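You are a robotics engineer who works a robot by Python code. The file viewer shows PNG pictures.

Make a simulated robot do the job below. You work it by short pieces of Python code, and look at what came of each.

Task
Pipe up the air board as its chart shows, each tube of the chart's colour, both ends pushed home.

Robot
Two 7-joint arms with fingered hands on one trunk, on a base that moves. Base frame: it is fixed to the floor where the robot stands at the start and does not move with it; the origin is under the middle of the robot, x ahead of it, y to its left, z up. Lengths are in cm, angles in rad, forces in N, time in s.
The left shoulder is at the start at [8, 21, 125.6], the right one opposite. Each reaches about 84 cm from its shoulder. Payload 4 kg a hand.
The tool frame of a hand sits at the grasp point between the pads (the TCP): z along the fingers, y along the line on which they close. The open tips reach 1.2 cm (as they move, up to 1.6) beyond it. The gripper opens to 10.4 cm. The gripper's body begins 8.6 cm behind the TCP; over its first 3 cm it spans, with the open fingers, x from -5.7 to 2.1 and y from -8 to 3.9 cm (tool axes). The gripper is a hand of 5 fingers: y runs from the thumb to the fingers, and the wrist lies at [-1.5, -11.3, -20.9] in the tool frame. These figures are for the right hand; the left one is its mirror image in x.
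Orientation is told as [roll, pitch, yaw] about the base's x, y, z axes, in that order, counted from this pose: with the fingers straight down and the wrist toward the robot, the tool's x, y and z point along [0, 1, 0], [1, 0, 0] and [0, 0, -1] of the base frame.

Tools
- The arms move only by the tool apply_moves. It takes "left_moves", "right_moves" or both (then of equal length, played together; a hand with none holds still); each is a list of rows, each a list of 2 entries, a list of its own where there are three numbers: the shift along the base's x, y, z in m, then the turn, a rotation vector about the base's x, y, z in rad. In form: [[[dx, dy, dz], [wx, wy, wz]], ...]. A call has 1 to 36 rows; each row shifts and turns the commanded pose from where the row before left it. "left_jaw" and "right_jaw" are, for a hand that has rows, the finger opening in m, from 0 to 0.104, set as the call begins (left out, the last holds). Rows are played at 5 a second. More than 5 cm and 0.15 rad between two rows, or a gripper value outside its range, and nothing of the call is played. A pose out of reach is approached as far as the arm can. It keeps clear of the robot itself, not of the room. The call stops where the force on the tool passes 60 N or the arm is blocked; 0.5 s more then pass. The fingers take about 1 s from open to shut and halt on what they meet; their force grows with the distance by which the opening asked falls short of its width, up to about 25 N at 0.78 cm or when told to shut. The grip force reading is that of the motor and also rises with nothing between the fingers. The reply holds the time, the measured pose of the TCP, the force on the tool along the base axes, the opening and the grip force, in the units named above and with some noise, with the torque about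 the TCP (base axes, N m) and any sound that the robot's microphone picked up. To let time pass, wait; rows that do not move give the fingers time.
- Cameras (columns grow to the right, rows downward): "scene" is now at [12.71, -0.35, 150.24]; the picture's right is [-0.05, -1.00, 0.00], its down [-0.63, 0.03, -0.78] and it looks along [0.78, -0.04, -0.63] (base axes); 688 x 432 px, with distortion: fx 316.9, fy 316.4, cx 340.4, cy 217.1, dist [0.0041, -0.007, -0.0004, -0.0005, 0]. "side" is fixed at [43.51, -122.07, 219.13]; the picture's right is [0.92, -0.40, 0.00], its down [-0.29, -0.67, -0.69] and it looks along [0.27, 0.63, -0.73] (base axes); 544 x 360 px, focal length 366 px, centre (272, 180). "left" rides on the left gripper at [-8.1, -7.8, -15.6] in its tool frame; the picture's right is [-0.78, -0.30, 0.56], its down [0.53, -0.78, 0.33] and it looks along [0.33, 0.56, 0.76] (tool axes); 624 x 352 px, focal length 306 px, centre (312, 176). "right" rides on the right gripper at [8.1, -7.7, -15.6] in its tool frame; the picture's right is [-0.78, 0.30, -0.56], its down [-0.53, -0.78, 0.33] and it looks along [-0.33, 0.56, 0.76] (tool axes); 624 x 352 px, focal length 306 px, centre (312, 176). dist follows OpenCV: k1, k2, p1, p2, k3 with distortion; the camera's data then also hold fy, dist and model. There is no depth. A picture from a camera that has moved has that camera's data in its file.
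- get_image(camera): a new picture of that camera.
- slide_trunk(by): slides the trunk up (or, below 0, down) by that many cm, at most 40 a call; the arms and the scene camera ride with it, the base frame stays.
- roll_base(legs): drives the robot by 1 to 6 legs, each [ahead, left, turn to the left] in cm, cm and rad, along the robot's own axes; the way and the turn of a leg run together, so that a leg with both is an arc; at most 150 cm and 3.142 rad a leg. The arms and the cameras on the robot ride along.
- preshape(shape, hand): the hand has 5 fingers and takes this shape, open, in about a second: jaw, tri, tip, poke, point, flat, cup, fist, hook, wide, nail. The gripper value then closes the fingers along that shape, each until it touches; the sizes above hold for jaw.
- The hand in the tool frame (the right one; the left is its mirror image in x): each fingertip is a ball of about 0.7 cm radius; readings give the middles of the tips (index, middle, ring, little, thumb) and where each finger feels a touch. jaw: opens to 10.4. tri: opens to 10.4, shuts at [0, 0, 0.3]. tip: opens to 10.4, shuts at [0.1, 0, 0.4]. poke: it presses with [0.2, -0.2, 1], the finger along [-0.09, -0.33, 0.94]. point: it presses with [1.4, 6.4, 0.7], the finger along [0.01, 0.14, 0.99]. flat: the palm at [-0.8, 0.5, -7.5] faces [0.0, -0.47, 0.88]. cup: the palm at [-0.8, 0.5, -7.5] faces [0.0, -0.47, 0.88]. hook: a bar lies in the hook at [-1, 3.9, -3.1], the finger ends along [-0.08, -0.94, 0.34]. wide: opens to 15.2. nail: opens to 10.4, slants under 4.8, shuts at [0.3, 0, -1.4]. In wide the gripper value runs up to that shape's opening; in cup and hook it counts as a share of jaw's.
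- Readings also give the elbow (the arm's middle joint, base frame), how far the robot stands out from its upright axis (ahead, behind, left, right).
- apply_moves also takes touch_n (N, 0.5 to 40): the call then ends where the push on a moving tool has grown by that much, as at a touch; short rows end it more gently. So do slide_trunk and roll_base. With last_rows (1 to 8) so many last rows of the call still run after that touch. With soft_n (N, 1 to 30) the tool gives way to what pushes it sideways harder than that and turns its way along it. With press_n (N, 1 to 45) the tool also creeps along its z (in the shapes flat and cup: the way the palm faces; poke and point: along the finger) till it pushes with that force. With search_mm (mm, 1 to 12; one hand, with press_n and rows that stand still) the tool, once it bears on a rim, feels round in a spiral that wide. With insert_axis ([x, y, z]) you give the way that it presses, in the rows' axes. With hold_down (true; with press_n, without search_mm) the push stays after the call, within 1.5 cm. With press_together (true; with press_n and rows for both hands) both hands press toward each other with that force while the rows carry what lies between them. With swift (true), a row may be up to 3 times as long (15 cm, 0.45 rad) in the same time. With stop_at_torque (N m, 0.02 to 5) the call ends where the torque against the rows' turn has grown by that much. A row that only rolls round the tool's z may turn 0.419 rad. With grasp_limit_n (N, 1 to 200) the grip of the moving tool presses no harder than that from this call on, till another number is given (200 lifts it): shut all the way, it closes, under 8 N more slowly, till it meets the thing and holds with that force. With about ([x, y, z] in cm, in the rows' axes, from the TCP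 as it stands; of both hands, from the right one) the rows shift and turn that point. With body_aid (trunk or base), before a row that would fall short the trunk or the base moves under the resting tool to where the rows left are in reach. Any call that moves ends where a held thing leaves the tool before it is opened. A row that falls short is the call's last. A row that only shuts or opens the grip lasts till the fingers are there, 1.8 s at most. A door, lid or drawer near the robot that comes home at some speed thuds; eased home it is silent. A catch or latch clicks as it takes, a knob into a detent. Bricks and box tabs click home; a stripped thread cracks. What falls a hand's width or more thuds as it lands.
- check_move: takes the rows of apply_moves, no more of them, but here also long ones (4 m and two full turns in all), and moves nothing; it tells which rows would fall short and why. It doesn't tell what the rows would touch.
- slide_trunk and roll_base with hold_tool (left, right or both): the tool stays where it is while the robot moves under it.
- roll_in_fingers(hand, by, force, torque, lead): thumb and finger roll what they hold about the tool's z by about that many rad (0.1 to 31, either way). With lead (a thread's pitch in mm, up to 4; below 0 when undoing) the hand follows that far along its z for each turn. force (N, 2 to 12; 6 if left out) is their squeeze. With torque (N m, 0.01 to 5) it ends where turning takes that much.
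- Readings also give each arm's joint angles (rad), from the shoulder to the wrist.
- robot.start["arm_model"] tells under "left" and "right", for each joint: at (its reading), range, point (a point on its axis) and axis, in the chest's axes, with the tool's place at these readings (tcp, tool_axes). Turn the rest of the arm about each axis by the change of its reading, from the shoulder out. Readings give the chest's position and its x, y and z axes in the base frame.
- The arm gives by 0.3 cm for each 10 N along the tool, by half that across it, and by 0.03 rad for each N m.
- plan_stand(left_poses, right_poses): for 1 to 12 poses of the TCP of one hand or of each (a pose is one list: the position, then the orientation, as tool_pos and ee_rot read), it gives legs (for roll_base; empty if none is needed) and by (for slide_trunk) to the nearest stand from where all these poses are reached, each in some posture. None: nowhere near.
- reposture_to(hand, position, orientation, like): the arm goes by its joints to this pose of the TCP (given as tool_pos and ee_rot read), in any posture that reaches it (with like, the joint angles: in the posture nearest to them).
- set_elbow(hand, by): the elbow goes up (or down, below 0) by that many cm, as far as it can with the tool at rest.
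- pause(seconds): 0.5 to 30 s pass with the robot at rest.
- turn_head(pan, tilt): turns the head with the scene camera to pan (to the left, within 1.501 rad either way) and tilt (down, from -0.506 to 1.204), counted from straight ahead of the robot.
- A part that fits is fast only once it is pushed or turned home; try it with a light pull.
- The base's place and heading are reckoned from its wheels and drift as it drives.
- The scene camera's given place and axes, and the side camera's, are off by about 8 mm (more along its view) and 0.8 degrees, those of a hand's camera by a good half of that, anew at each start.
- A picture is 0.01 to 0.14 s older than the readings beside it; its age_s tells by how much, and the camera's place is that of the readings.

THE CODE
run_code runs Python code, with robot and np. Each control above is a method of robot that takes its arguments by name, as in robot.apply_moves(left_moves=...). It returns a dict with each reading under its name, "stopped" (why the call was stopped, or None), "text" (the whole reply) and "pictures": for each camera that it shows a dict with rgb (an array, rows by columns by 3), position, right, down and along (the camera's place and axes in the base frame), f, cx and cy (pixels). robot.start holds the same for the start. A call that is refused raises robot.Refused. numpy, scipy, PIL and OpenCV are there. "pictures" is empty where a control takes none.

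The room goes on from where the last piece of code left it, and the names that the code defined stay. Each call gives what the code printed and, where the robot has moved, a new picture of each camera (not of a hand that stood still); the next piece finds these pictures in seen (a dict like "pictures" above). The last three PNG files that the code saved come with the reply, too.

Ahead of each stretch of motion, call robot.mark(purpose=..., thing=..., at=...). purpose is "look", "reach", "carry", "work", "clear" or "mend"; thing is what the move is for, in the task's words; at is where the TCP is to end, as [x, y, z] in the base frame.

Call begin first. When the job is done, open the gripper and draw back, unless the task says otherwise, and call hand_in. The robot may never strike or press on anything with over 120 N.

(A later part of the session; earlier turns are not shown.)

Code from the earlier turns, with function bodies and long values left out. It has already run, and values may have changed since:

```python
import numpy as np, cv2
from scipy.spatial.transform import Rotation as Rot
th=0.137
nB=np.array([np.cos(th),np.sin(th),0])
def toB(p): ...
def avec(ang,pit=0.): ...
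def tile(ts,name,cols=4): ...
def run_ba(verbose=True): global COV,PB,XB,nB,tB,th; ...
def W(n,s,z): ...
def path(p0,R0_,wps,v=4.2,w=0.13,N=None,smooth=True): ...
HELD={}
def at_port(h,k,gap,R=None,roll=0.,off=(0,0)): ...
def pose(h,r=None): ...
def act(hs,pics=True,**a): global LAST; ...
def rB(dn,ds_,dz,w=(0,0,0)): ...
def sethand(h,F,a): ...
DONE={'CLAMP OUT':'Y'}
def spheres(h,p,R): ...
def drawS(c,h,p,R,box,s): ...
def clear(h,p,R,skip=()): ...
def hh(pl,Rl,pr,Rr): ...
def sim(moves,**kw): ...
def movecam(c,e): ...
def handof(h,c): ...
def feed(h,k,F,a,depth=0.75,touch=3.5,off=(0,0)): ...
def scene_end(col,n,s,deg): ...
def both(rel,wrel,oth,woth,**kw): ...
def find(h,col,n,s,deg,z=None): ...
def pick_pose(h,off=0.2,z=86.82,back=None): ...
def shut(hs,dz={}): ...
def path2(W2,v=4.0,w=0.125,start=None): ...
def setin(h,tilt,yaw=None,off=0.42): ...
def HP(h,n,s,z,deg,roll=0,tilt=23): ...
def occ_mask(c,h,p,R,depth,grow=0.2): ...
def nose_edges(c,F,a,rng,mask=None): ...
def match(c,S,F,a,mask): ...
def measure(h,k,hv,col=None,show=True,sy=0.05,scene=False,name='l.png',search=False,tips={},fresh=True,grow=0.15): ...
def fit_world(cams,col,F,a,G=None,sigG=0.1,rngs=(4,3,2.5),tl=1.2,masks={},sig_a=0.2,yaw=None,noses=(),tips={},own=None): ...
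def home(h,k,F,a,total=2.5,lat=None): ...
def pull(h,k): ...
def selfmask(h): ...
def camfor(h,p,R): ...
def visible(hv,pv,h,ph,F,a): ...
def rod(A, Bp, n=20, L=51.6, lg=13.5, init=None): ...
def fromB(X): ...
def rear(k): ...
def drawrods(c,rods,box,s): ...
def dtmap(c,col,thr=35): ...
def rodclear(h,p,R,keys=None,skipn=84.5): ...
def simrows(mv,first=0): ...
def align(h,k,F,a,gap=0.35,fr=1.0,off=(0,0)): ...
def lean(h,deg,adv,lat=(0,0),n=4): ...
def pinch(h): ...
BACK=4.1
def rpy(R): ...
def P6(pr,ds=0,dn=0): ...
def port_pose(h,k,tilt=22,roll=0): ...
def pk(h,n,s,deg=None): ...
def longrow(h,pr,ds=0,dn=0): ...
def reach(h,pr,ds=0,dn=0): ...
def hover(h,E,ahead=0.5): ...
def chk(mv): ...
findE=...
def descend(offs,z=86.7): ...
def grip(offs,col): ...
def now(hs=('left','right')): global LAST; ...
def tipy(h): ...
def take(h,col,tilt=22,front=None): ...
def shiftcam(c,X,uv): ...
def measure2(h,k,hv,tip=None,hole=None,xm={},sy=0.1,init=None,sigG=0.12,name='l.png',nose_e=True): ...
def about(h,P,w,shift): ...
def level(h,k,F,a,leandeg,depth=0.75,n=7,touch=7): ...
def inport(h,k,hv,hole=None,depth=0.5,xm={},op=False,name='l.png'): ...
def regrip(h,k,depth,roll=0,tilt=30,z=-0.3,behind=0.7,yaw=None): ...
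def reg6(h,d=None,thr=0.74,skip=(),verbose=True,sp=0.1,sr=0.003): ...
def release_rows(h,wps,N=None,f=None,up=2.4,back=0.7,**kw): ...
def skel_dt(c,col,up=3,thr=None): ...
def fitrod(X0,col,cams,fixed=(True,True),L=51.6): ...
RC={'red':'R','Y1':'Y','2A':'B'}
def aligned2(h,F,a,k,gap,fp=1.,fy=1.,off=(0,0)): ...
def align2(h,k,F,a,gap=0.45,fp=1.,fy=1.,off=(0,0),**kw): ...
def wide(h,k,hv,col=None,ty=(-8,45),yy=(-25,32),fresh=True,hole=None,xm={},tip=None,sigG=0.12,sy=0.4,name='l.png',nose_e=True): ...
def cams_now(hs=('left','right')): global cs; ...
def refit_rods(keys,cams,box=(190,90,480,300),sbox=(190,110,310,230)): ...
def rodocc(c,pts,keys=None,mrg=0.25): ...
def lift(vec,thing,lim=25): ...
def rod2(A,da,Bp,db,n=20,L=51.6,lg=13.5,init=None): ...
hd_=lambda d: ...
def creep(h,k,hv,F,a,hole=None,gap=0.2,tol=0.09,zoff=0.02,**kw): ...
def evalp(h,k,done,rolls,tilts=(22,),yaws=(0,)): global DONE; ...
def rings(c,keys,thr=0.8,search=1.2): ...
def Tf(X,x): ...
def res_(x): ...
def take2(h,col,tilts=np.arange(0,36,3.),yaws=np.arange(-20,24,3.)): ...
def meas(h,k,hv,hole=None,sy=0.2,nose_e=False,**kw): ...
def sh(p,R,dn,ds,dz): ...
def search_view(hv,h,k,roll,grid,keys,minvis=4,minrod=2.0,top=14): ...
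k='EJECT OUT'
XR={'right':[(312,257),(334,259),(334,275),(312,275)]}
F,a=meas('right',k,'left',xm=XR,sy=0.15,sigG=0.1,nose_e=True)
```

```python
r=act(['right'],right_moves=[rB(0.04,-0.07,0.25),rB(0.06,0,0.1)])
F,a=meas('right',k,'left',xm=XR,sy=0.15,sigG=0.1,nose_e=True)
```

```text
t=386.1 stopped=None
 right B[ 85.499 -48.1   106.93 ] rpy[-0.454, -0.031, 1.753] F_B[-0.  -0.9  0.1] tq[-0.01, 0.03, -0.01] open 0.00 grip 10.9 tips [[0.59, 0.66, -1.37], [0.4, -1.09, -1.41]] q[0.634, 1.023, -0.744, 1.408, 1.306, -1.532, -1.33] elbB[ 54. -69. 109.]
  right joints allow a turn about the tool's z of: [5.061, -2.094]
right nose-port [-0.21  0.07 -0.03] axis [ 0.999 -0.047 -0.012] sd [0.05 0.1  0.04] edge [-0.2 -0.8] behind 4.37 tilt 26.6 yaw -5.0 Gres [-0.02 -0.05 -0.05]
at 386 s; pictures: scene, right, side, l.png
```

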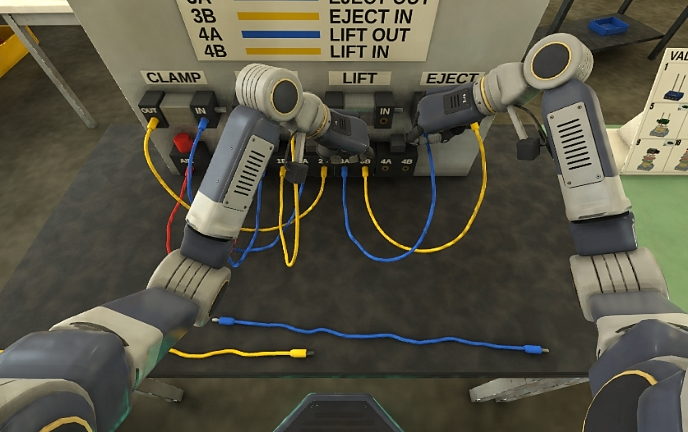

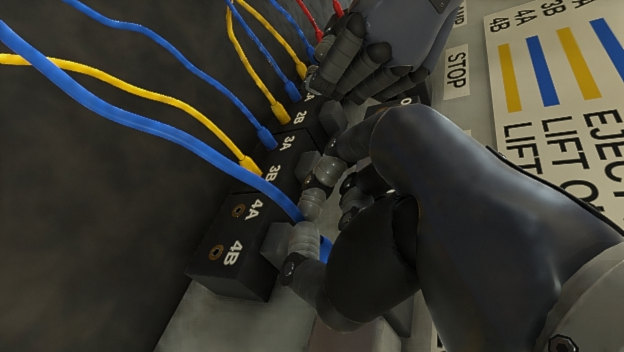

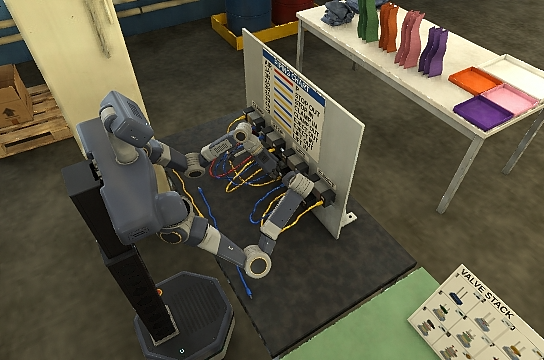

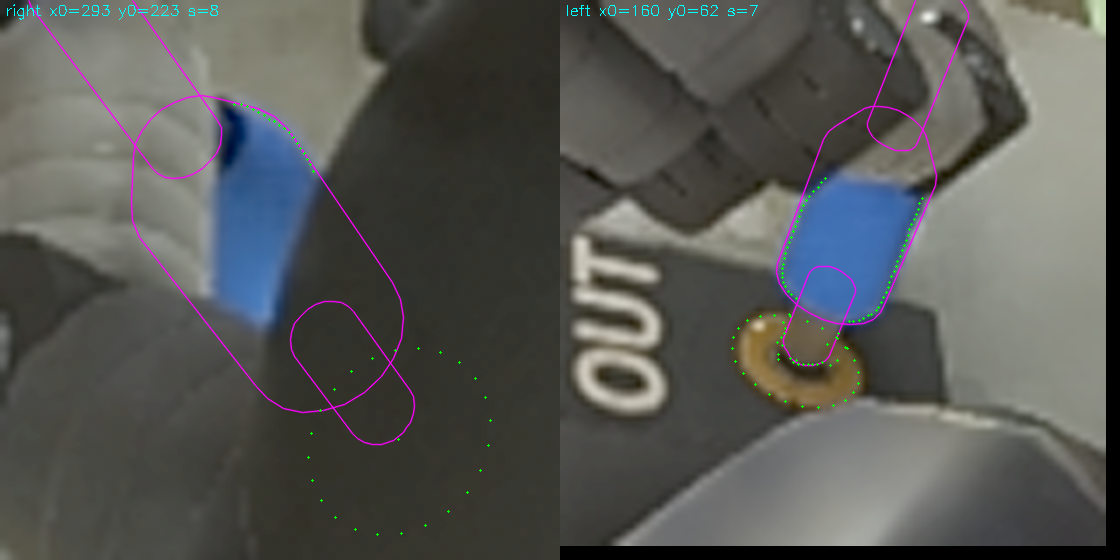

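```python
r=act(['right'],right_moves=[rB(0.12,-0.06,0.04)]+[rB(0.27,0,0)]*3,touch_n=3.5)
F,a=meas('right',k,'left',xm=XR,sy=0.15,sigG=0.1)
```

```text
t=387.6 stopped=None
 right B[ 86.177 -47.942 107.   ] rpy[-0.454, -0.031, 1.753] F_B[-2.8 -0.2 -1. ] tq[0.01, -0.04, 0.0] open 0.00 grip 18.6 tips [[0.5, 0.69, -1.28], [0.47, -0.94, -1.49]] q[0.616, 1.037, -0.74, 1.375, 1.307, -1.524, -1.342] elbB[ 55. -68. 109.]
  right joints allow a turn about the tool's z of: [5.061, -2.094]
right nose-port [ 0.34  0.04 -0.06] axis [ 0.994 -0.078 -0.073] sd [0.05 0.11 0.06] edge [-0.2 -0.3] behind 4.28 tilt 30.0 yaw -6.9 Gres [ 0.13 -0.03  0.22]
at 388 s; pictures: scene, right, side, l.png
```

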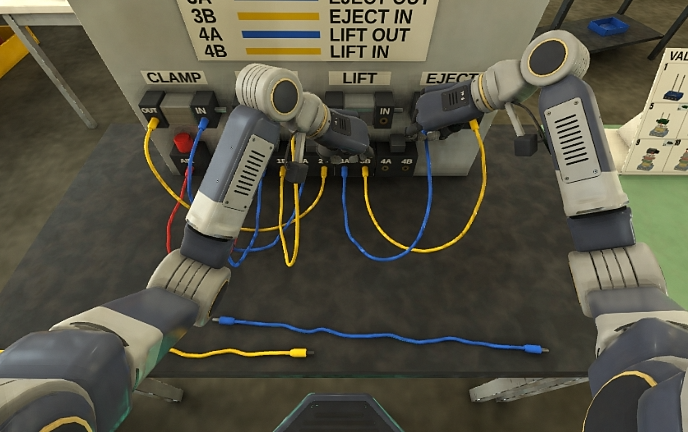

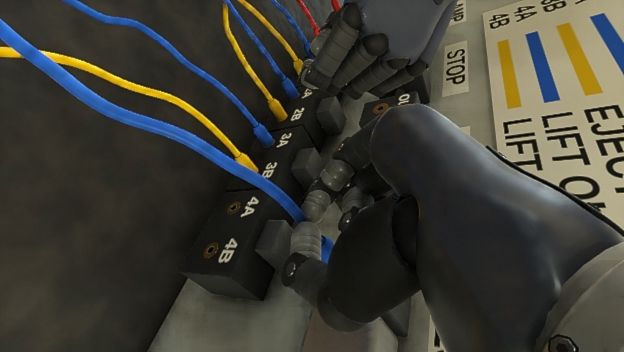

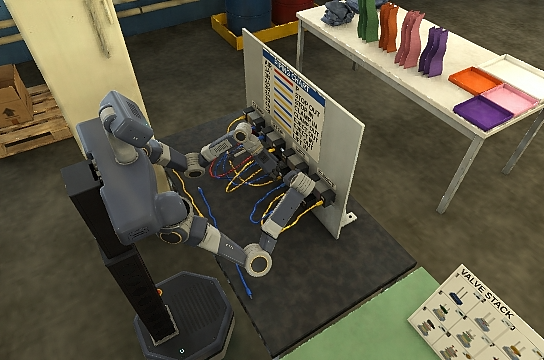

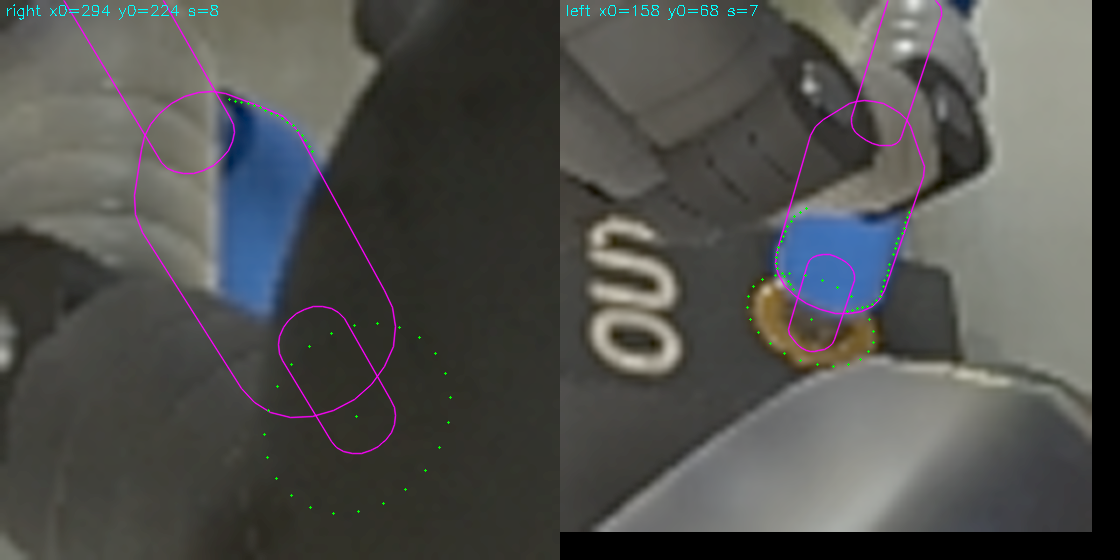

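```python
ok=home('right',k,F,a,lat=(-0.3,-0.22));print(ok)
if ok: r=pull('right',k)
HELD['right']['a']=pose('right')[1].T@nB
F,a,M=inport('right',k,'left',depth=1.35 if ok else 0.8,xm=XR)
```

```text
t=390.4 stopped=None
 right B[ 87.845 -48.146 106.61 ] rpy[-0.45, -0.033, 1.757] F_B[-26.3  -1.   -2. ] tq[0.04, -0.21, -0.08] open 0.02 grip 25.0 tips [[0.44, 0.47, -1.38], [0.32, -0.83, -1.46]] q[0.572, 1.075, -0.728, 1.257, 1.314, -1.508, -1.4] elbB[ 56. -67. 110.]
  left_mean force: [0.22, 0.17, 0.42]
  right_mean force: [-24.85, -4.54, -1.54]
  right joints allow a turn about the tool's z of: [4.887, -1.92]
  heard: snap
True
t=391.8 stopped=None
 right B[ 86.885 -48.294 106.59 ] rpy[-0.457, -0.032, 1.749] F_B[5.8 0.9 0.3] tq[0.02, 0.06, 0.07] open 0.01 grip 25.2 tips [[0.31, 0.63, -1.23], [0.33, -0.9, -1.38]] q[0.611, 1.037, -0.728, 1.356, 1.3, -1.524, -1.361] elbB[ 55. -68. 109.]
  left_mean force: [0.19, 0.11, 0.16]
  right_mean force: [5.02, 0.64, 0.49]
  right joints allow a turn about the tool's z of: [5.061, -2.094]
right depth 1.40 axis [ 0.998 -0.055  0.005] rear [-2.71  0.16 -0.12] tips mid [-4.68  0.18  0.14] edge [-0.2 -0.5]
at 392 s; pictures: scene, right, side, l.png
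```

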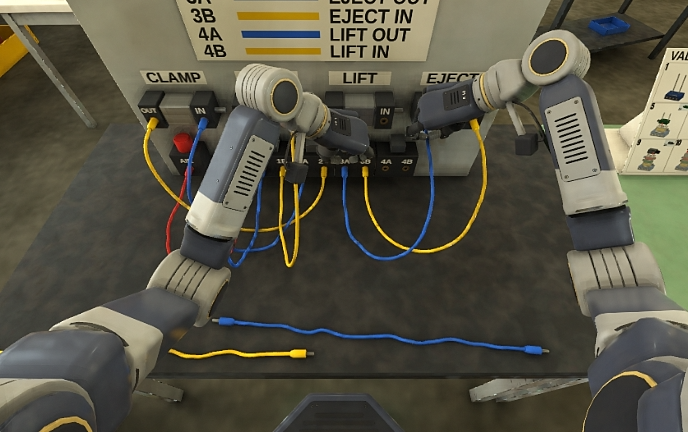

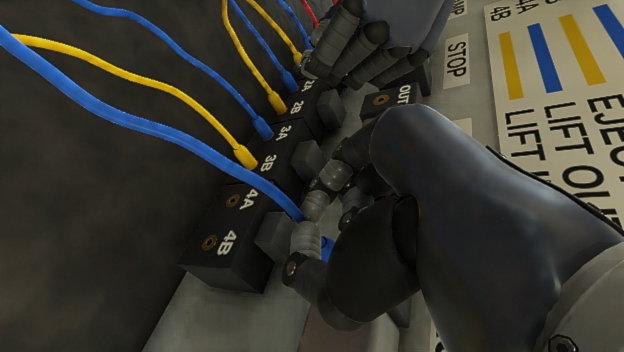

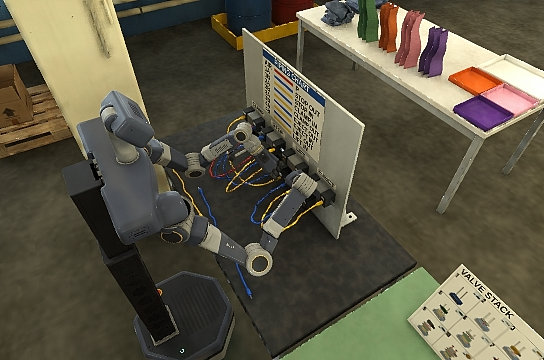

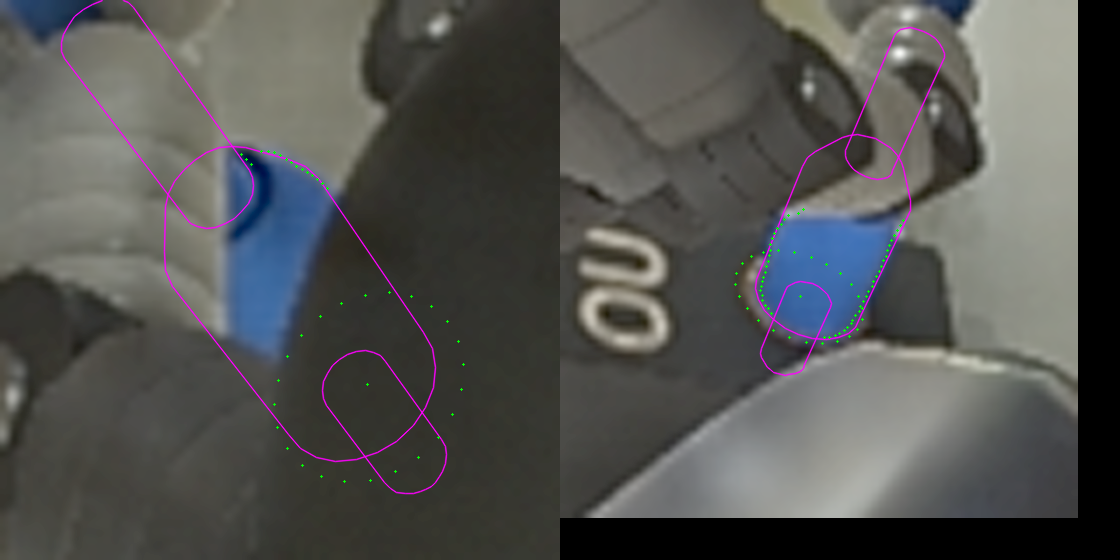

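```python
DONE['EJECT OUT']='B';LIVE=['Y1','1A','1B','3B','3A','red'];RC['3A']='B'
C=cams_now();refit_rods(['3A','3B'],C,box=(230,90,520,300))
EL=scene_end('B',57.3,-10,88);ER=scene_end('B',52.1,-67.1,-95)
hl=hover('left',EL);hr=hover('right',ER)
for h_,E_ in(('left',EL),('right',ER)):
    G=toB(E_[0]-avec(E_[1])*BACK);pp=HP(h_,G[0],G[1],86.8,np.degrees(E_[1]-th),tilt=25);print(h_,rodclear(h_,*pp),reach(h_,pp)[:120])
mv=both('right',[HP('right',76,-55,112,-20,0,24),HP('right',62,-63,104,-62,0,25),hr],'left',[HP('left',70,-32,107,30,0,24),HP('left',59.5,-23,102,65,0,25),hl],v=3.5,w=0.11)
simrows(mv,first=3)
```

```text
scene reg 3 rings 0 plugs dB [0.   0.   0.02] mrad [ 1.  -0.3  0.3]
3A [[82.8, -32.6, 92.7], [77.7, -33.2, 91.0], [73.0, -35.4, 89.7], [69.3, -39.3, 89.9], [68.6, -44.1, 92.1], [70.5, -47.3, 96.0], [73.5, -48.5, 100.3], [77.7, -48.8, 103.9], [82.5, -48.4, 106.6]]
3B [[82.9, -37.6, 93.2], [78.0, -39.0, 91.5], [73.6, -41.7, 90.9], [70.3, -45.7, 92.0], [68.9, -50.4, 94.2], [70.6, -55.0, 96.8], [74.3, -57.7, 99.9], [78.3, -59.0, 103.3], [82.9, -58.9, 106.2]]
scene: front [57.38 -8.69 86.74] heading 84.2 rms 0.28 neck [ 56.97 -12.77  86.74]
scene: front [ 51.91 -68.29  86.74] heading -94.9 rms 0.22 neck [ 52.26 -64.21  86.74]
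left {'Y1': 14.6, '1A': 5.2, '1B': 8.7, '3B': 27.6, '3A': 22.2, 'red': 8.8} every row is in reach
right {'Y1': 41.4, '1A': 41.1, '1B': 31.3, '3B': 15.2, '3A': 19.3, 'red': 47.2} every row is in reach
right board 1.9 table 4.4 plugs 1.0 rods {'Y1': (25.0, 3), '1A': (32.6, 3), '1B': (22.5, 3), '3B': (7.3, 4), '3A': (2.8, 3), 'red': (40.2, 3)} step 3.8 0.107
left board 5.5 table 4.5 plugs 9.5 rods {'Y1': (14.8, 19), '1A': (4.3, 18), '1B': (5.5, 14), '3B': (15.1, 3), '3A': (13.0, 3), 'red': (10.4, 19)} step 2.9 0.082
hands 8.3; 20 rows: right hand would fall short: row 16, 17, 18, 19, 20 (row 16: the arm would meet the robot's body; short by 0.9 cm and 0.035 rad; another posture of the arm reaches the last pose; with body_aid the robot looks for a place from which the rows are in reach)
at 392 s; pictures: scene, side, a.png
```

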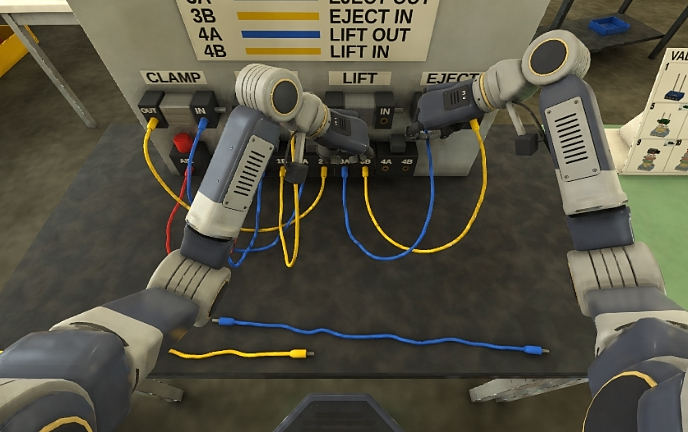

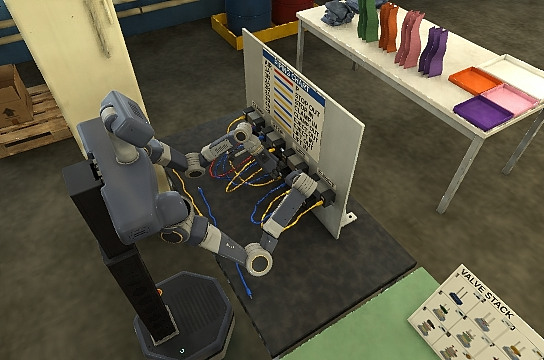

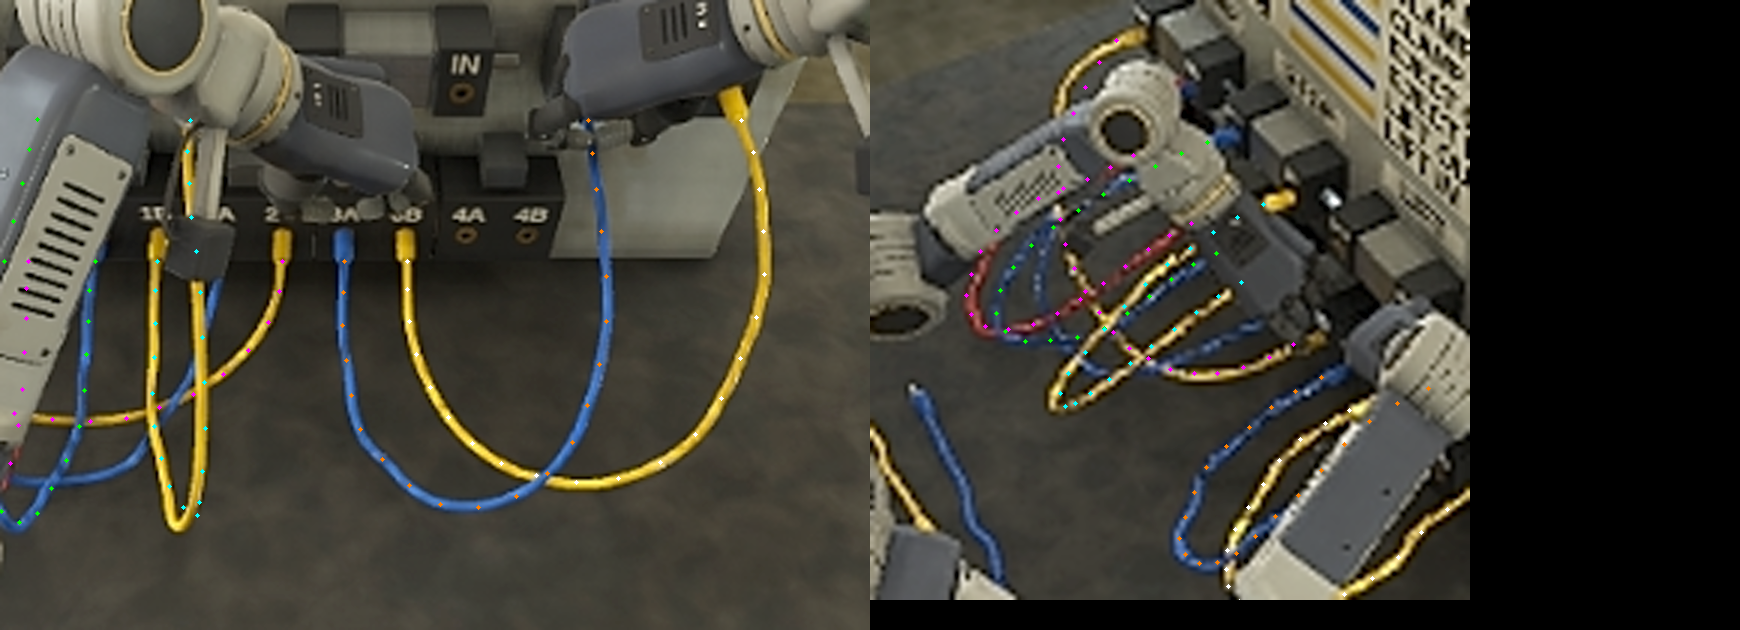

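```python
G=toB(ER[0]-avec(ER[1])*BACK);pp=HP('right',G[0],G[1],86.7,np.degrees(ER[1]-th),tilt=25)
def ext(mv,h,wps):
    p,R=pose(h)
    for row in mv[h+'_moves']: p=p+np.array(row[0])*100;R=Rot.from_rotvec(row[1]).as_matrix()@R
    return {h+'_moves':mv[h+'_moves']+path(p,R,wps,v=3.5,w=0.11)}
VAR={'a':[HP('right',78,-58,112,-20,0,24),HP('right',66,-70,100,-60,0,25),hr],
'b':[HP('right',76,-55,112,-20,0,24),HP('right',63,-64,99,-50,0,25),HP('right',55,-66,92.5,-78,0,25),hr],
'c':[HP('right',78,-58,112,-30,0,24),HP('right',68,-68,99,-85,0,25),hr],
'd':[HP('right',76,-55,112,-10,0,24),HP('right',58,-66,97,-45,0,25),hr]}
for nm,w_ in VAR.items():
    m=both('right',w_,'left',[HP('left',70,-32,107,30,0,24),HP('left',59.5,-23,102,65,0,25),hl],v=3.5,w=0.11)
    print(nm,len(m['right_moves']),chk(m));e=ext(m,'right',[pp,(pp[0]+W(3,0.5,6.5),pp[1])]);print('   +pick',chk(e) if len(e['right_moves'])<=36 else 'long')
```

```text
a 21 every row is in reach
   +pick every row is in reach
b 21 every row is in reach
   +pick every row is in reach
c 23 every row is in reach
   +pick every row is in reach
d 24 every row is in reach
   +pick every row is in reach
at 392 s; pictures: scene, side
```

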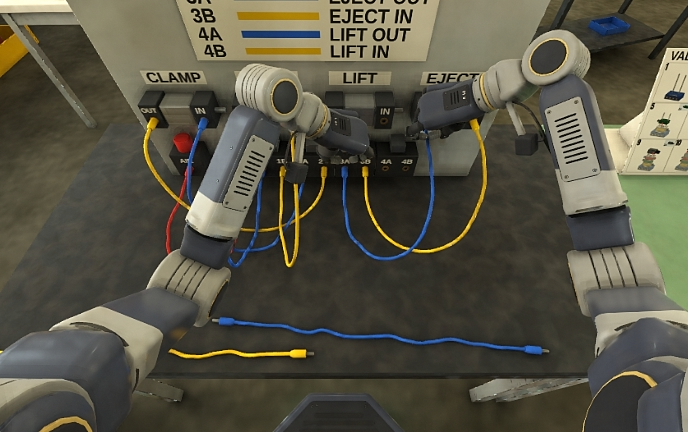

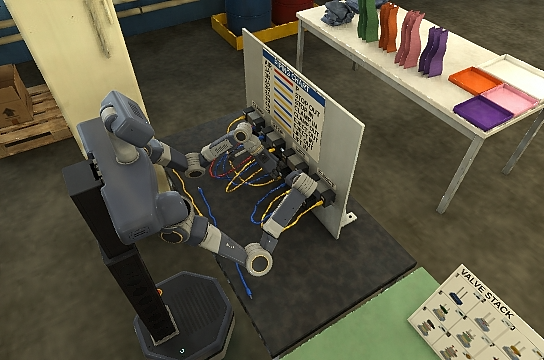

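```python
mv=both('right',VAR['b'],'left',[HP('left',70,-32,107,30,0,24),HP('left',59.5,-23,102,65,0,25),hl],v=3.5,w=0.11)
simrows(mv,first=3)
def minrod(mv,first=3):
    o=9
    for kk,rows in mv.items():
        h=kk[:-6];p,R=pose(h)
        for i,row in enumerate(rows):
            p=p+np.array(row[0])*100;R=Rot.from_rotvec(row[1]).as_matrix()@R
            if i>=first:o=min(o,min(rodclear(h,p,R).values()))
    return o
if 'every row' in chk(mv) and minrod(mv)>2:
    robot.mark(purpose='reach',thing='blue tube for 4A and LIFT OUT',at=hl[0].round(1).tolist())
    r=act(['left','right'],**mv,right_jaw=0.013)
    ims=findE('left','B',EL)+findE('right','B',ER)
    tile(ims,'l.png',cols=4)
```

```text
right board 1.9 table 4.4 plugs 1.0 rods {'Y1': (25.0, 3), '1A': (32.6, 3), '1B': (22.5, 3), '3B': (6.4, 10), '3A': (2.8, 3), 'red': (40.2, 3)} step 3.9 0.108
left board 5.4 table 4.5 plugs 9.4 rods {'Y1': (14.8, 20), '1A': (4.3, 19), '1B': (5.5, 15), '3B': (14.9, 3), '3A': (12.9, 3), 'red': (10.4, 20)} step 2.8 0.078
hands 8.3; 21 rows: every row is in reach
t=397.1 stopped=None
 left B[ 57.015 -11.358  90.2  ] rpy[0.437, 0.0, 0.038] F_B[ 0.2  1.2 -0.4] tq[-0.03, 0.01, -0.01] open 1.41 grip 0.0 tips [[-0.28, 1.4, -1.29], [-0.44, -1.42, -1.53]] q[-0.133, -0.579, -0.333, 2.34, -0.728, -1.241, 0.159] elbB[ 18.  -7. 102.]
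 right B[ 52.332 -65.563  90.01 ] rpy[-0.435, 0.001, 0.063] F_B[-0.2 -0.5  0.5] tq[0.03, 0.02, -0.01] open 1.42 grip 0.2 tips [[0.31, 1.44, -1.32], [0.22, -1.38, -1.54]] q[1.515, -0.874, -0.358, 2.407, 0.276, -1.009, -1.515] elbB[ 33. -28. 108.]
  left joints allow a turn about the tool's z of: [1.222, -0.524]
  right joints allow a turn about the tool's z of: [0.524, -1.047]
left reg 0 rings 4 plugs dB [ 0.03 -0.05 -0.  ] mrad [ 1.9  0.7 -3.1]
left neck [ 56.8  -12.74  86.74] heading 84.0 rms 0.21 edge -0.19 n=161
right no ports
right neck [ 52.14 -64.27  86.74] heading -94.9 rms 0.20 edge -0.19 n=158
at 397 s; pictures: scene, right, left, side, l.png
```

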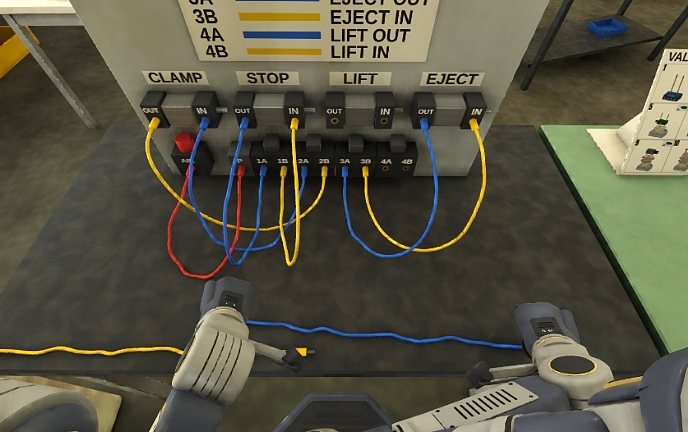

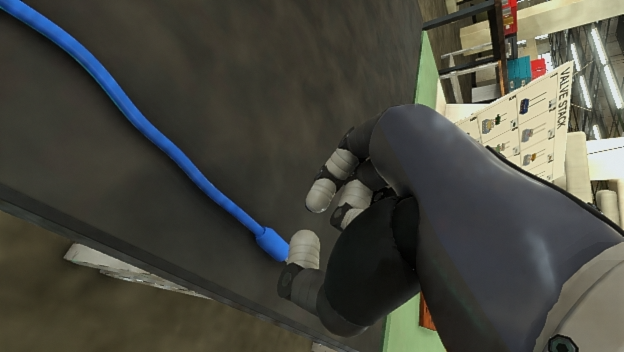

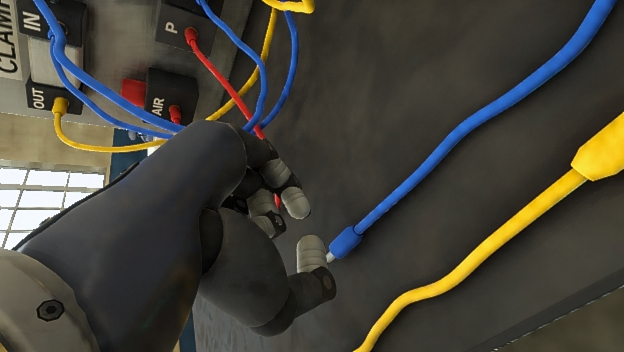

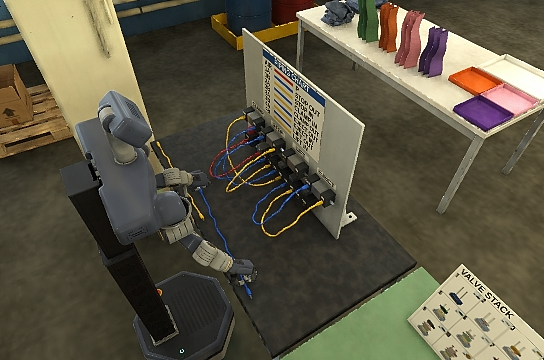

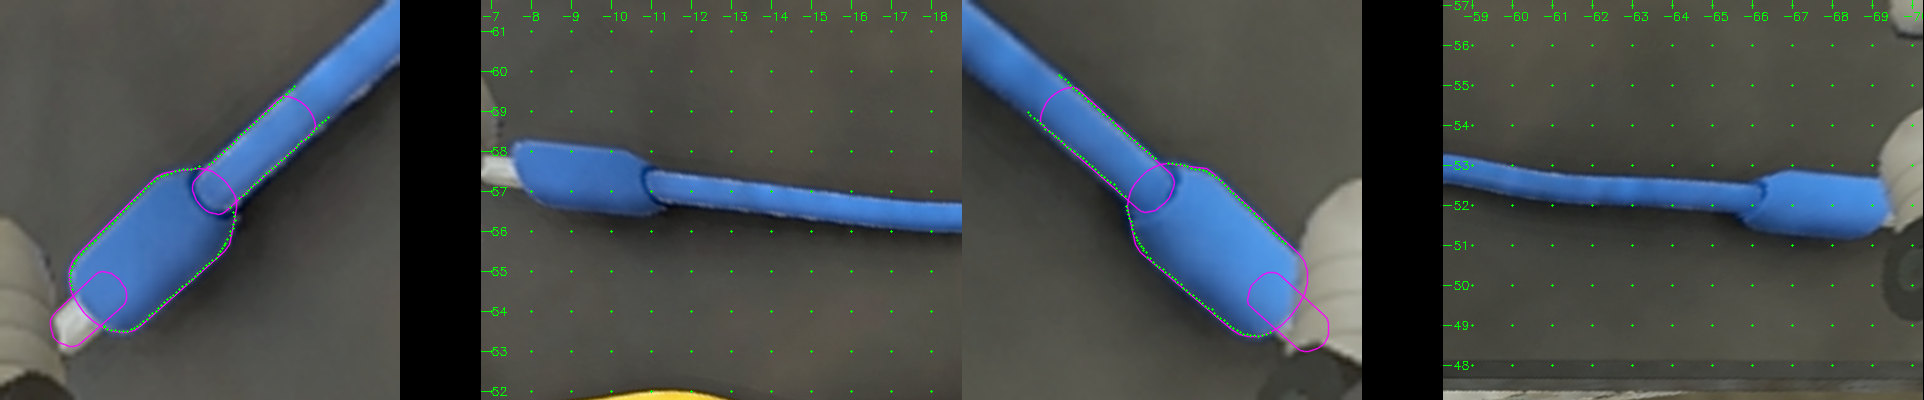

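```python
robot.mark(purpose='reach',thing='blue tube for 4A and LIFT OUT',at=pick_pose('left')[0].round(1).tolist())
print(grip({'left':0.12,'right':0.12},'B'))
```

```text
span start 54.5 max 54.5 end 53.4
t=398.4 stopped=None
 left B[ 57.383 -11.975  85.54 ] rpy[0.438, -0.005, 0.038] F_B[1.8 0.5 5.2] tq[-0.07, -0.08, 0.02] open 1.48 grip 0.0 tips [[-0.23, 1.32, -1.43], [-0.44, -1.42, -1.53]] q[-0.133, -0.604, -0.307, 2.187, -0.763, -1.087, 0.271] elbB[ 17.  -7. 102.]
 right B[ 52.25  -64.996  85.72 ] rpy[-0.439, 0.0, 0.053] F_B[ 1.2 -1.2  3.2] tq[0.02, -0.02, -0.02] open 1.49 grip 0.0 tips [[0.31, 1.44, -1.32], [0.22, -1.38, -1.54]] q[1.466, -0.895, -0.286, 2.265, 0.368, -0.838, -1.585] elbB[ 32. -28. 108.]
  left_touch: [[-0.67, 0.87, -0.72], None, None, None, [-0.93, -0.85, -0.72]]
  right_touch: [[0.69, 0.9, -0.78], None, None, None, [0.9, -0.89, -0.83]]
  left joints allow a turn about the tool's z of: [1.571, -1.92]
  right joints allow a turn about the tool's z of: [0.698, -1.396]
left [[58.59, -12.83, 86.81], [55.84, -12.78, 86.8]] [ 0.28 -0.03  0.07]
right [[53.85, -64.31, 86.74], [51.04, -64.05, 86.98]] [-0.05  0.05  0.18]
t=399.5 stopped=None
 left B[ 57.36  -11.921  85.76 ] rpy[0.437, -0.004, 0.039] F_B[ 1.3 -0.2  4.5] tq[-0.01, 0.01, -0.03] open 0.11 grip 6.4 tips [[-0.41, 0.75, -1.33], [-0.25, -1.01, -1.4]] q[-0.131, -0.6, -0.307, 2.192, -0.757, -1.094, 0.265] elbB[ 17.  -8. 102.]
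 right B[ 52.417 -64.959  85.74 ] rpy[-0.438, -0.003, 0.052] F_B[0.8 0.6 7.3] tq[0.1, 0.01, -0.02] open 0.06 grip 4.4 tips [[0.36, 0.8, -1.37], [0.19, -1.01, -1.4]] q[1.466, -0.899, -0.291, 2.269, 0.367, -0.836, -1.583] elbB[ 32. -28. 109.]
  left_mean force: [1.23, -0.6, 4.82]
  left_touch: [[-0.88, 0.14, -0.59], None, None, None, [-0.85, -0.61, -0.63]]
  right_mean force: [1.4, 0.16, 4.74]
  right_touch: [[0.66, 0.3, -0.6], None, None, None, [0.82, -0.45, -0.55]]
  left joints allow a turn about the tool's z of: [1.571, -1.92]
  right joints allow a turn about the tool's z of: [0.698, -1.396]
left [[58.02, -12.89, 86.83], [56.28, -12.59, 86.96]]
right [[53.14, -64.05, 86.67], [51.32, -64.03, 86.77]]
left in hand: tilt,yaw [18.2  0.5] y,off,front,edge [-0.06  0.37  3.82 -0.34]
right in hand: tilt,yaw [19.2 -3.7] y,off,front,edge [-0.04  0.32  4.19 -0.26]
True
at 400 s; pictures: scene, right, left, side
```

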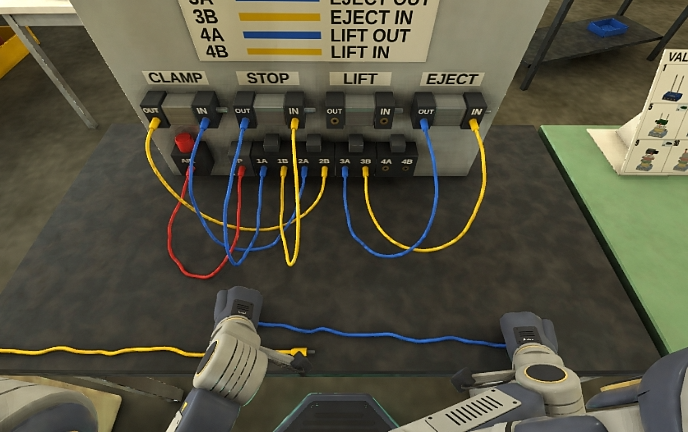

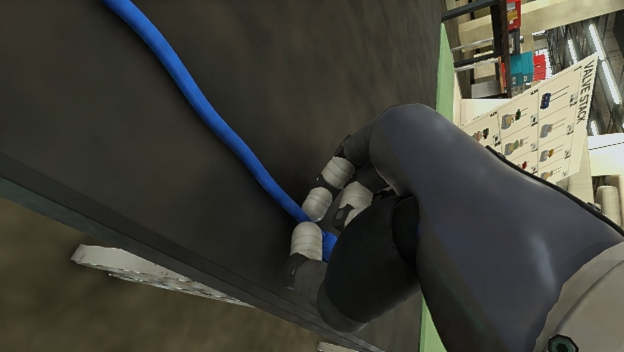

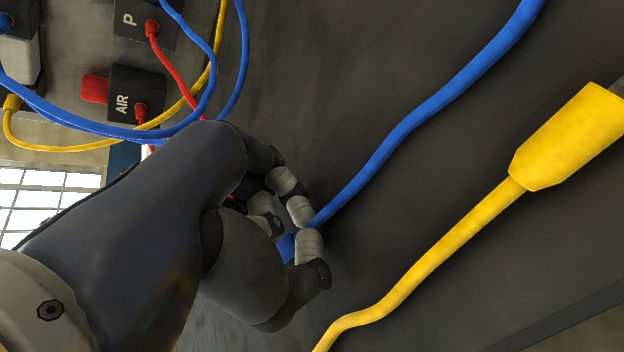

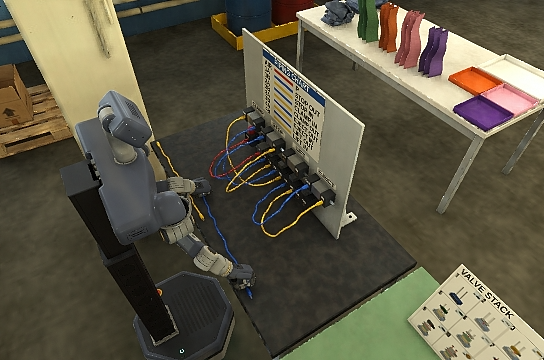

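```python
take=take2
lift({'right':(5,-2.4,6),'left':(1.5,-3.5,6)},'blue tube for 4A and LIFT OUT',lim=22)
k='4A';P0=PB['ports'][k];Fq=P0-nB*1.9
for ro in(0,-5,-10): ph=at_port('left',k,-1.4,roll=np.radians(ro));print(ro,clear('left',*ph).round(1)[:7],clear('left',*ph)[7:].min().round(1),rodclear('left',*ph),reach('left',ph)[:60])
o=search_view('right','left',k,-4,((76,80,83),(-64,-66,-69),(95,98,101,105),(-8,4,14),(0,12,24)),['3B','3A'],minvis=4,minrod=2.5,top=16)
```

```text
t=402.1 stopped=None
 right B[ 57.414 -67.487  91.56 ] rpy[-0.439, 0.001, 0.051] F_B[-0.1  0.4 -0.5] tq[-0.04, -0.01, -0.01] open 0.02 grip 10.4 tips [[0.32, 0.66, -1.32], [0.34, -0.93, -1.4]] q[1.567, -0.658, -0.67, 2.349, -0.021, -1.121, -1.21] elbB[ 34. -33. 103.]
 left B[ 58.901 -15.409  91.38 ] rpy[0.438, 0.0, 0.035] F_B[ 1.5 -0.3  0.2] tq[0.01, -0.01, 0.02] open 0.00 grip 10.1 tips [[-0.83, 0.6, -1.27], [-0.42, -0.84, -1.52]] q[-0.119, -0.38, -0.524, 2.274, -0.801, -1.452, 0.209] elbB[23. -8. 98.]
  left joints allow a turn about the tool's z of: [1.222, -0.873]
  right joints allow a turn about the tool's z of: [0.349, -1.047]
right start 24.0 -2.0 4.3 in hand: tilt,yaw [22.8 -3.6] y,off,front,edge [-0.11  0.35  4.33 -0.31]
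left start 30.0 13.0 4.1 in hand: tilt,yaw [30.8 14.3] y,off,front,edge [-0.15  0.38  4.14 -0.2 ]
0 [ 1.2 35.8 36.3  1.7  3.2  5.7  7.5] 2.7 {'Y1': 10.7, '1A': 18.2, '1B': 7.5, '3B': 1.7, '3A': 4.4, 'red': 27.1} every row is in reach
-5 [ 1.3 34.2 34.7  1.7  3.1  5.7  7.6] 2.5 {'Y1': 10.2, '1A': 16.5, '1B': 5.7, '3B': 1.4, '3A': 5.1, 'red': 25.4} every row is in reach
-10 [ 1.3 32.6 33.2  1.7  3.1  5.7  7.6] 2.4 {'Y1': 9.8, '1A': 14.9, '1B': 4.0, '3B': 1.2, '3A': 5.5, 'red': 23.6} every row is in reach
98
(5, 3.6, (83, -64, 95, -8, 24), [311.0, 98.0], 'dist 37 elev 13 az 32', 3.7, 14.0)
(5, 3.6, (83, -64, 95, 4, 12), [363.0, 116.0], 'dist 37 elev 16 az 29', 3.2, 13.7)
(5, 4.9, (83, -64, 95, 4, 24), [330.0, 132.0], 'dist 38 elev 12 az 27', 4.3, 14.3)
(5, 2.9, (83, -66, 95, -8, 12), [346.0, 69.0], 'dist 38 elev 17 az 31', 4.5, 15.3)
(5, 2.8, (83, -66, 95, 4, 0), [402.0, 94.0], 'dist 38 elev 19 az 29', 4.0, 15.1)
(5, 3.6, (83, -64, 98, 4, 24), [309.0, 142.0], 'dist 39 elev 17 az 27', 3.2, 14.3)
(5, 4.1, (83, -66, 95, -8, 24), [309.0, 89.0], 'dist 39 elev 12 az 31', 5.5, 15.9)
(5, 4.1, (83, -66, 95, 4, 12), [363.0, 107.0], 'dist 39 elev 15 az 27', 5.0, 15.7)
(5, 1.7, (83, -66, 98, -8, 12), [324.0, 79.0], 'dist 39 elev 22 az 31', 3.8, 15.4)
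(5, 2.9, (83, -66, 98, -8, 24), [289.0, 100.0], 'dist 39 elev 17 az 31', 4.6, 16.0)
(5, 1.7, (83, -66, 98, 4, 0), [378.0, 100.0], 'dist 39 elev 24 az 29', 3.1, 15.2)
(5, 2.6, (83, -69, 95, -8, 0), [391.0, 33.0], 'dist 39 elev 19 az 30', 6.3, 17.8)
(5, 5.3, (83, -66, 95, 4, 24), [329.0, 124.0], 'dist 40 elev 12 az 26', 6.1, 16.3)
(5, 2.9, (83, -66, 98, 4, 12), [342.0, 116.0], 'dist 40 elev 20 az 27', 4.3, 15.7)
(5, 4.1, (83, -66, 98, 4, 24), [309.0, 134.0], 'dist 40 elev 16 az 26', 4.8, 16.3)
(5, 0.6, (83, -66, 101, -8, 12), [303.0, 88.0], 'dist 40 elev 26 az 31', 3.3, 15.8)
at 407 s; pictures: scene, right, left, side, l.png
```

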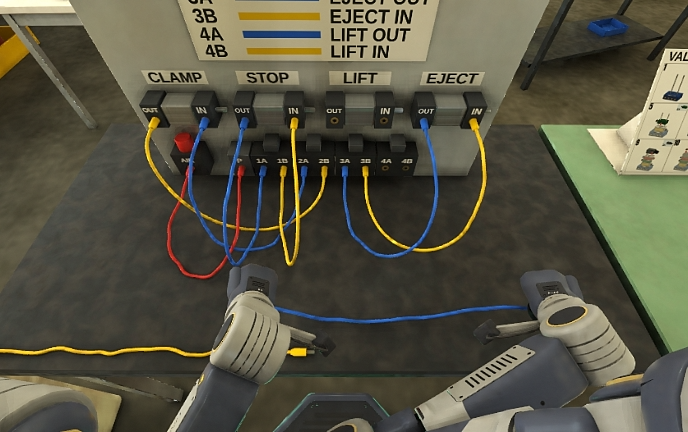

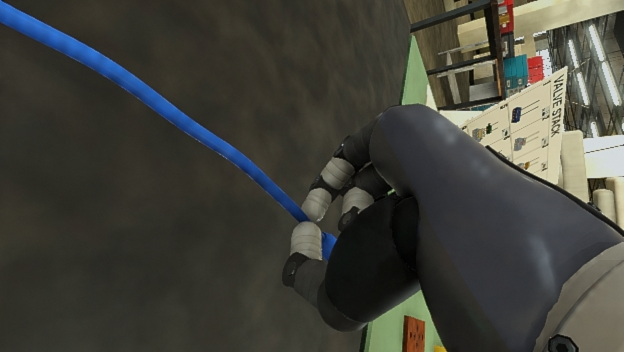

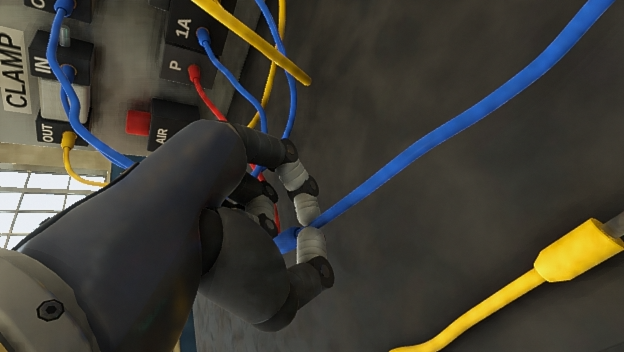

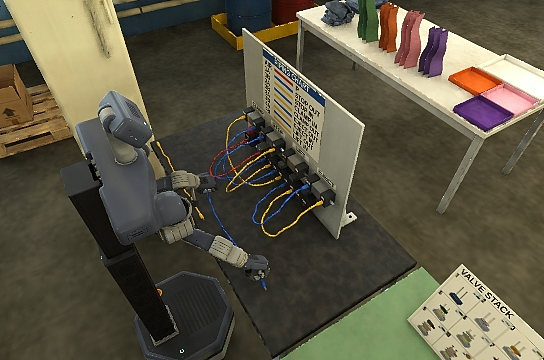

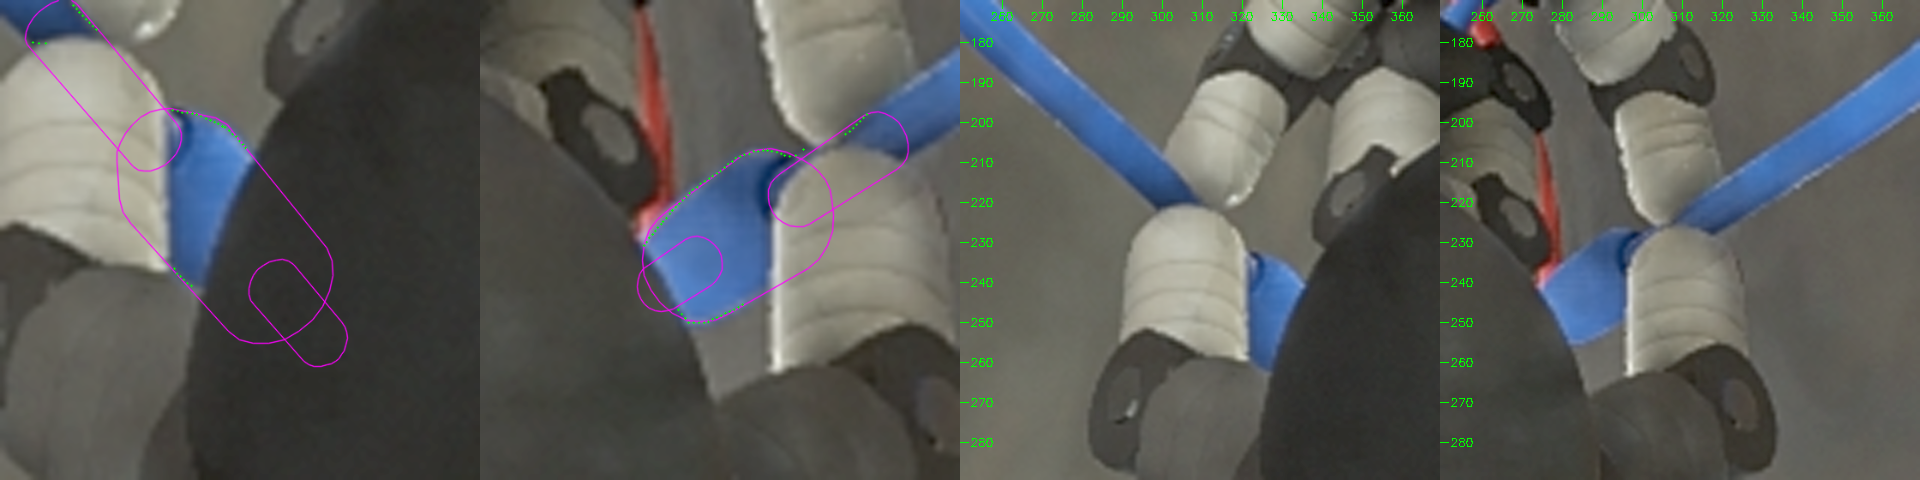

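```python
setin('left',25,yaw=10,off=0.37);HELD['left']['x'][4]=4.15
pl=at_port('left',k,2.1,roll=np.radians(-5));pv=HP('right',81.5,-66,97,0,19,23)
pl2=at_port('left',k,0.5,roll=np.radians(-5));print(visible('right',pv,'left',pl2,Fq,nB),rodclear('right',*pv,keys=['3B']))
W2={'left':[HP('left',59.5,-27,99,66,0,26),HP('left',66,-38,103,38,0,27),HP('left',77,-42,100.5,16,-3,26),pl],
    'right':[HP('right',61,-73,99,-72,0,26),HP('right',67,-70,103,-40,5,26),HP('right',75,-67,101,-12,13,24),pv]}
mv=path2(W2,v=3.3,w=0.105);simrows(mv)
```

```text
([1, 1, 1, 1, 1, 0], array([328., 120.]), 'dist 40 elev 17 az 30') {'3B': 4.5}
span start 52.4 max 52.4 end 23.2
left board 4.0 table 6.7 plugs 5.3 rods {'Y1': (10.9, 17), '1A': (5.2, 0), '1B': (3.5, 1), '3B': (1.8, 17), '3A': (2.3, 14), 'red': (13.6, 0)} step 3.6 0.092
right board 8.0 table 6.8 plugs 8.2 rods {'Y1': (35.2, 17), '1A': (43.6, 0), '1B': (32.6, 0), '3B': (3.5, 15), '3A': (13.5, 15), 'red': (49.9, 0)} step 3.1 0.106
hands 16.2; 18 rows: every row is in reach
at 411 s; pictures: scene, side
```

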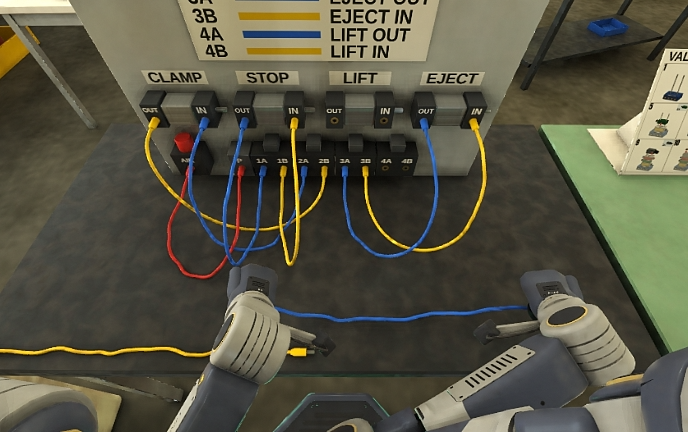

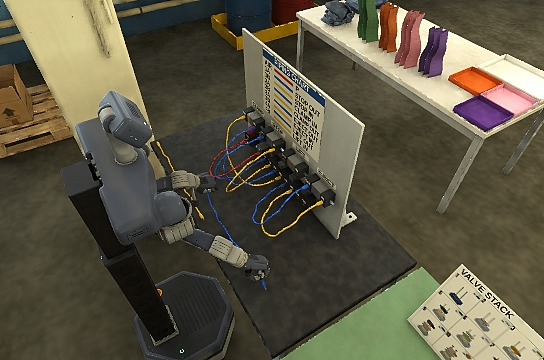

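```python
robot.mark(purpose='carry',thing='blue tube to 4A',at=pl[0].round(1).tolist())
r=act(['left','right'],**mv,grasp_limit_n=18)
F,a=wide('left',k,'right',ty=(8,38),yy=(-8,24))
reg6('left',skip=(k,));reg6('right');
```

```text
t=416.9 stopped=None
 left B[ 83.797 -42.519  93.21 ] rpy[0.422, -0.087, -1.258] F_B[-0.9  0.3 -0.3] tq[0.01, -0.01, 0.02] open 0.00 grip 7.6 tips [[-0.37, 0.59, -1.31], [-0.31, -0.89, -1.46]] q[-0.141, 0.689, -0.562, 1.278, 0.56, -1.056, -0.841] elbB[ 53. -12. 102.]
 right B[ 82.112 -65.478  95.95 ] rpy[-0.401, -0.337, 1.713] F_B[ 0.4 -0.5 -0.7] tq[-0.02, -0.02, -0.01] open 0.02 grip 8.0 tips [[0.32, 0.66, -1.32], [0.34, -0.93, -1.4]] q[0.922, 0.881, -0.614, 0.937, 1.527, -1.695, -1.93] elbB[ 48. -71. 105.]
  left joints allow a turn about the tool's z of: [1.571, -2.967]
  right joints allow a turn about the tool's z of: [3.491, -1.396]
search [[3.5, 20.0, 7.0, 4.0], [3.4, 17.0, 7.0, 4.0], [3.3, 17.0, 4.0, 4.0]]
left nose-port [-2.15  0.15  0.74] axis [0.992 0.044 0.116] sd [0.05 0.07 0.05] edge [-0.1 -0.9] behind 4.19 tilt 18.1 yaw 8.0 Gres [ 0.01 -0.   -0.02]
left reg 0 rings 2 plugs dB [-0.03  0.02  0.03] mrad [ 2.2 -0.3 -0.1]
right reg 2 rings 2 plugs dB [ 0.03 -0.02  0.02] mrad [-0.5 -1.6 -0.6]
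at 422 s; pictures: scene, right, left, side, l.png
```

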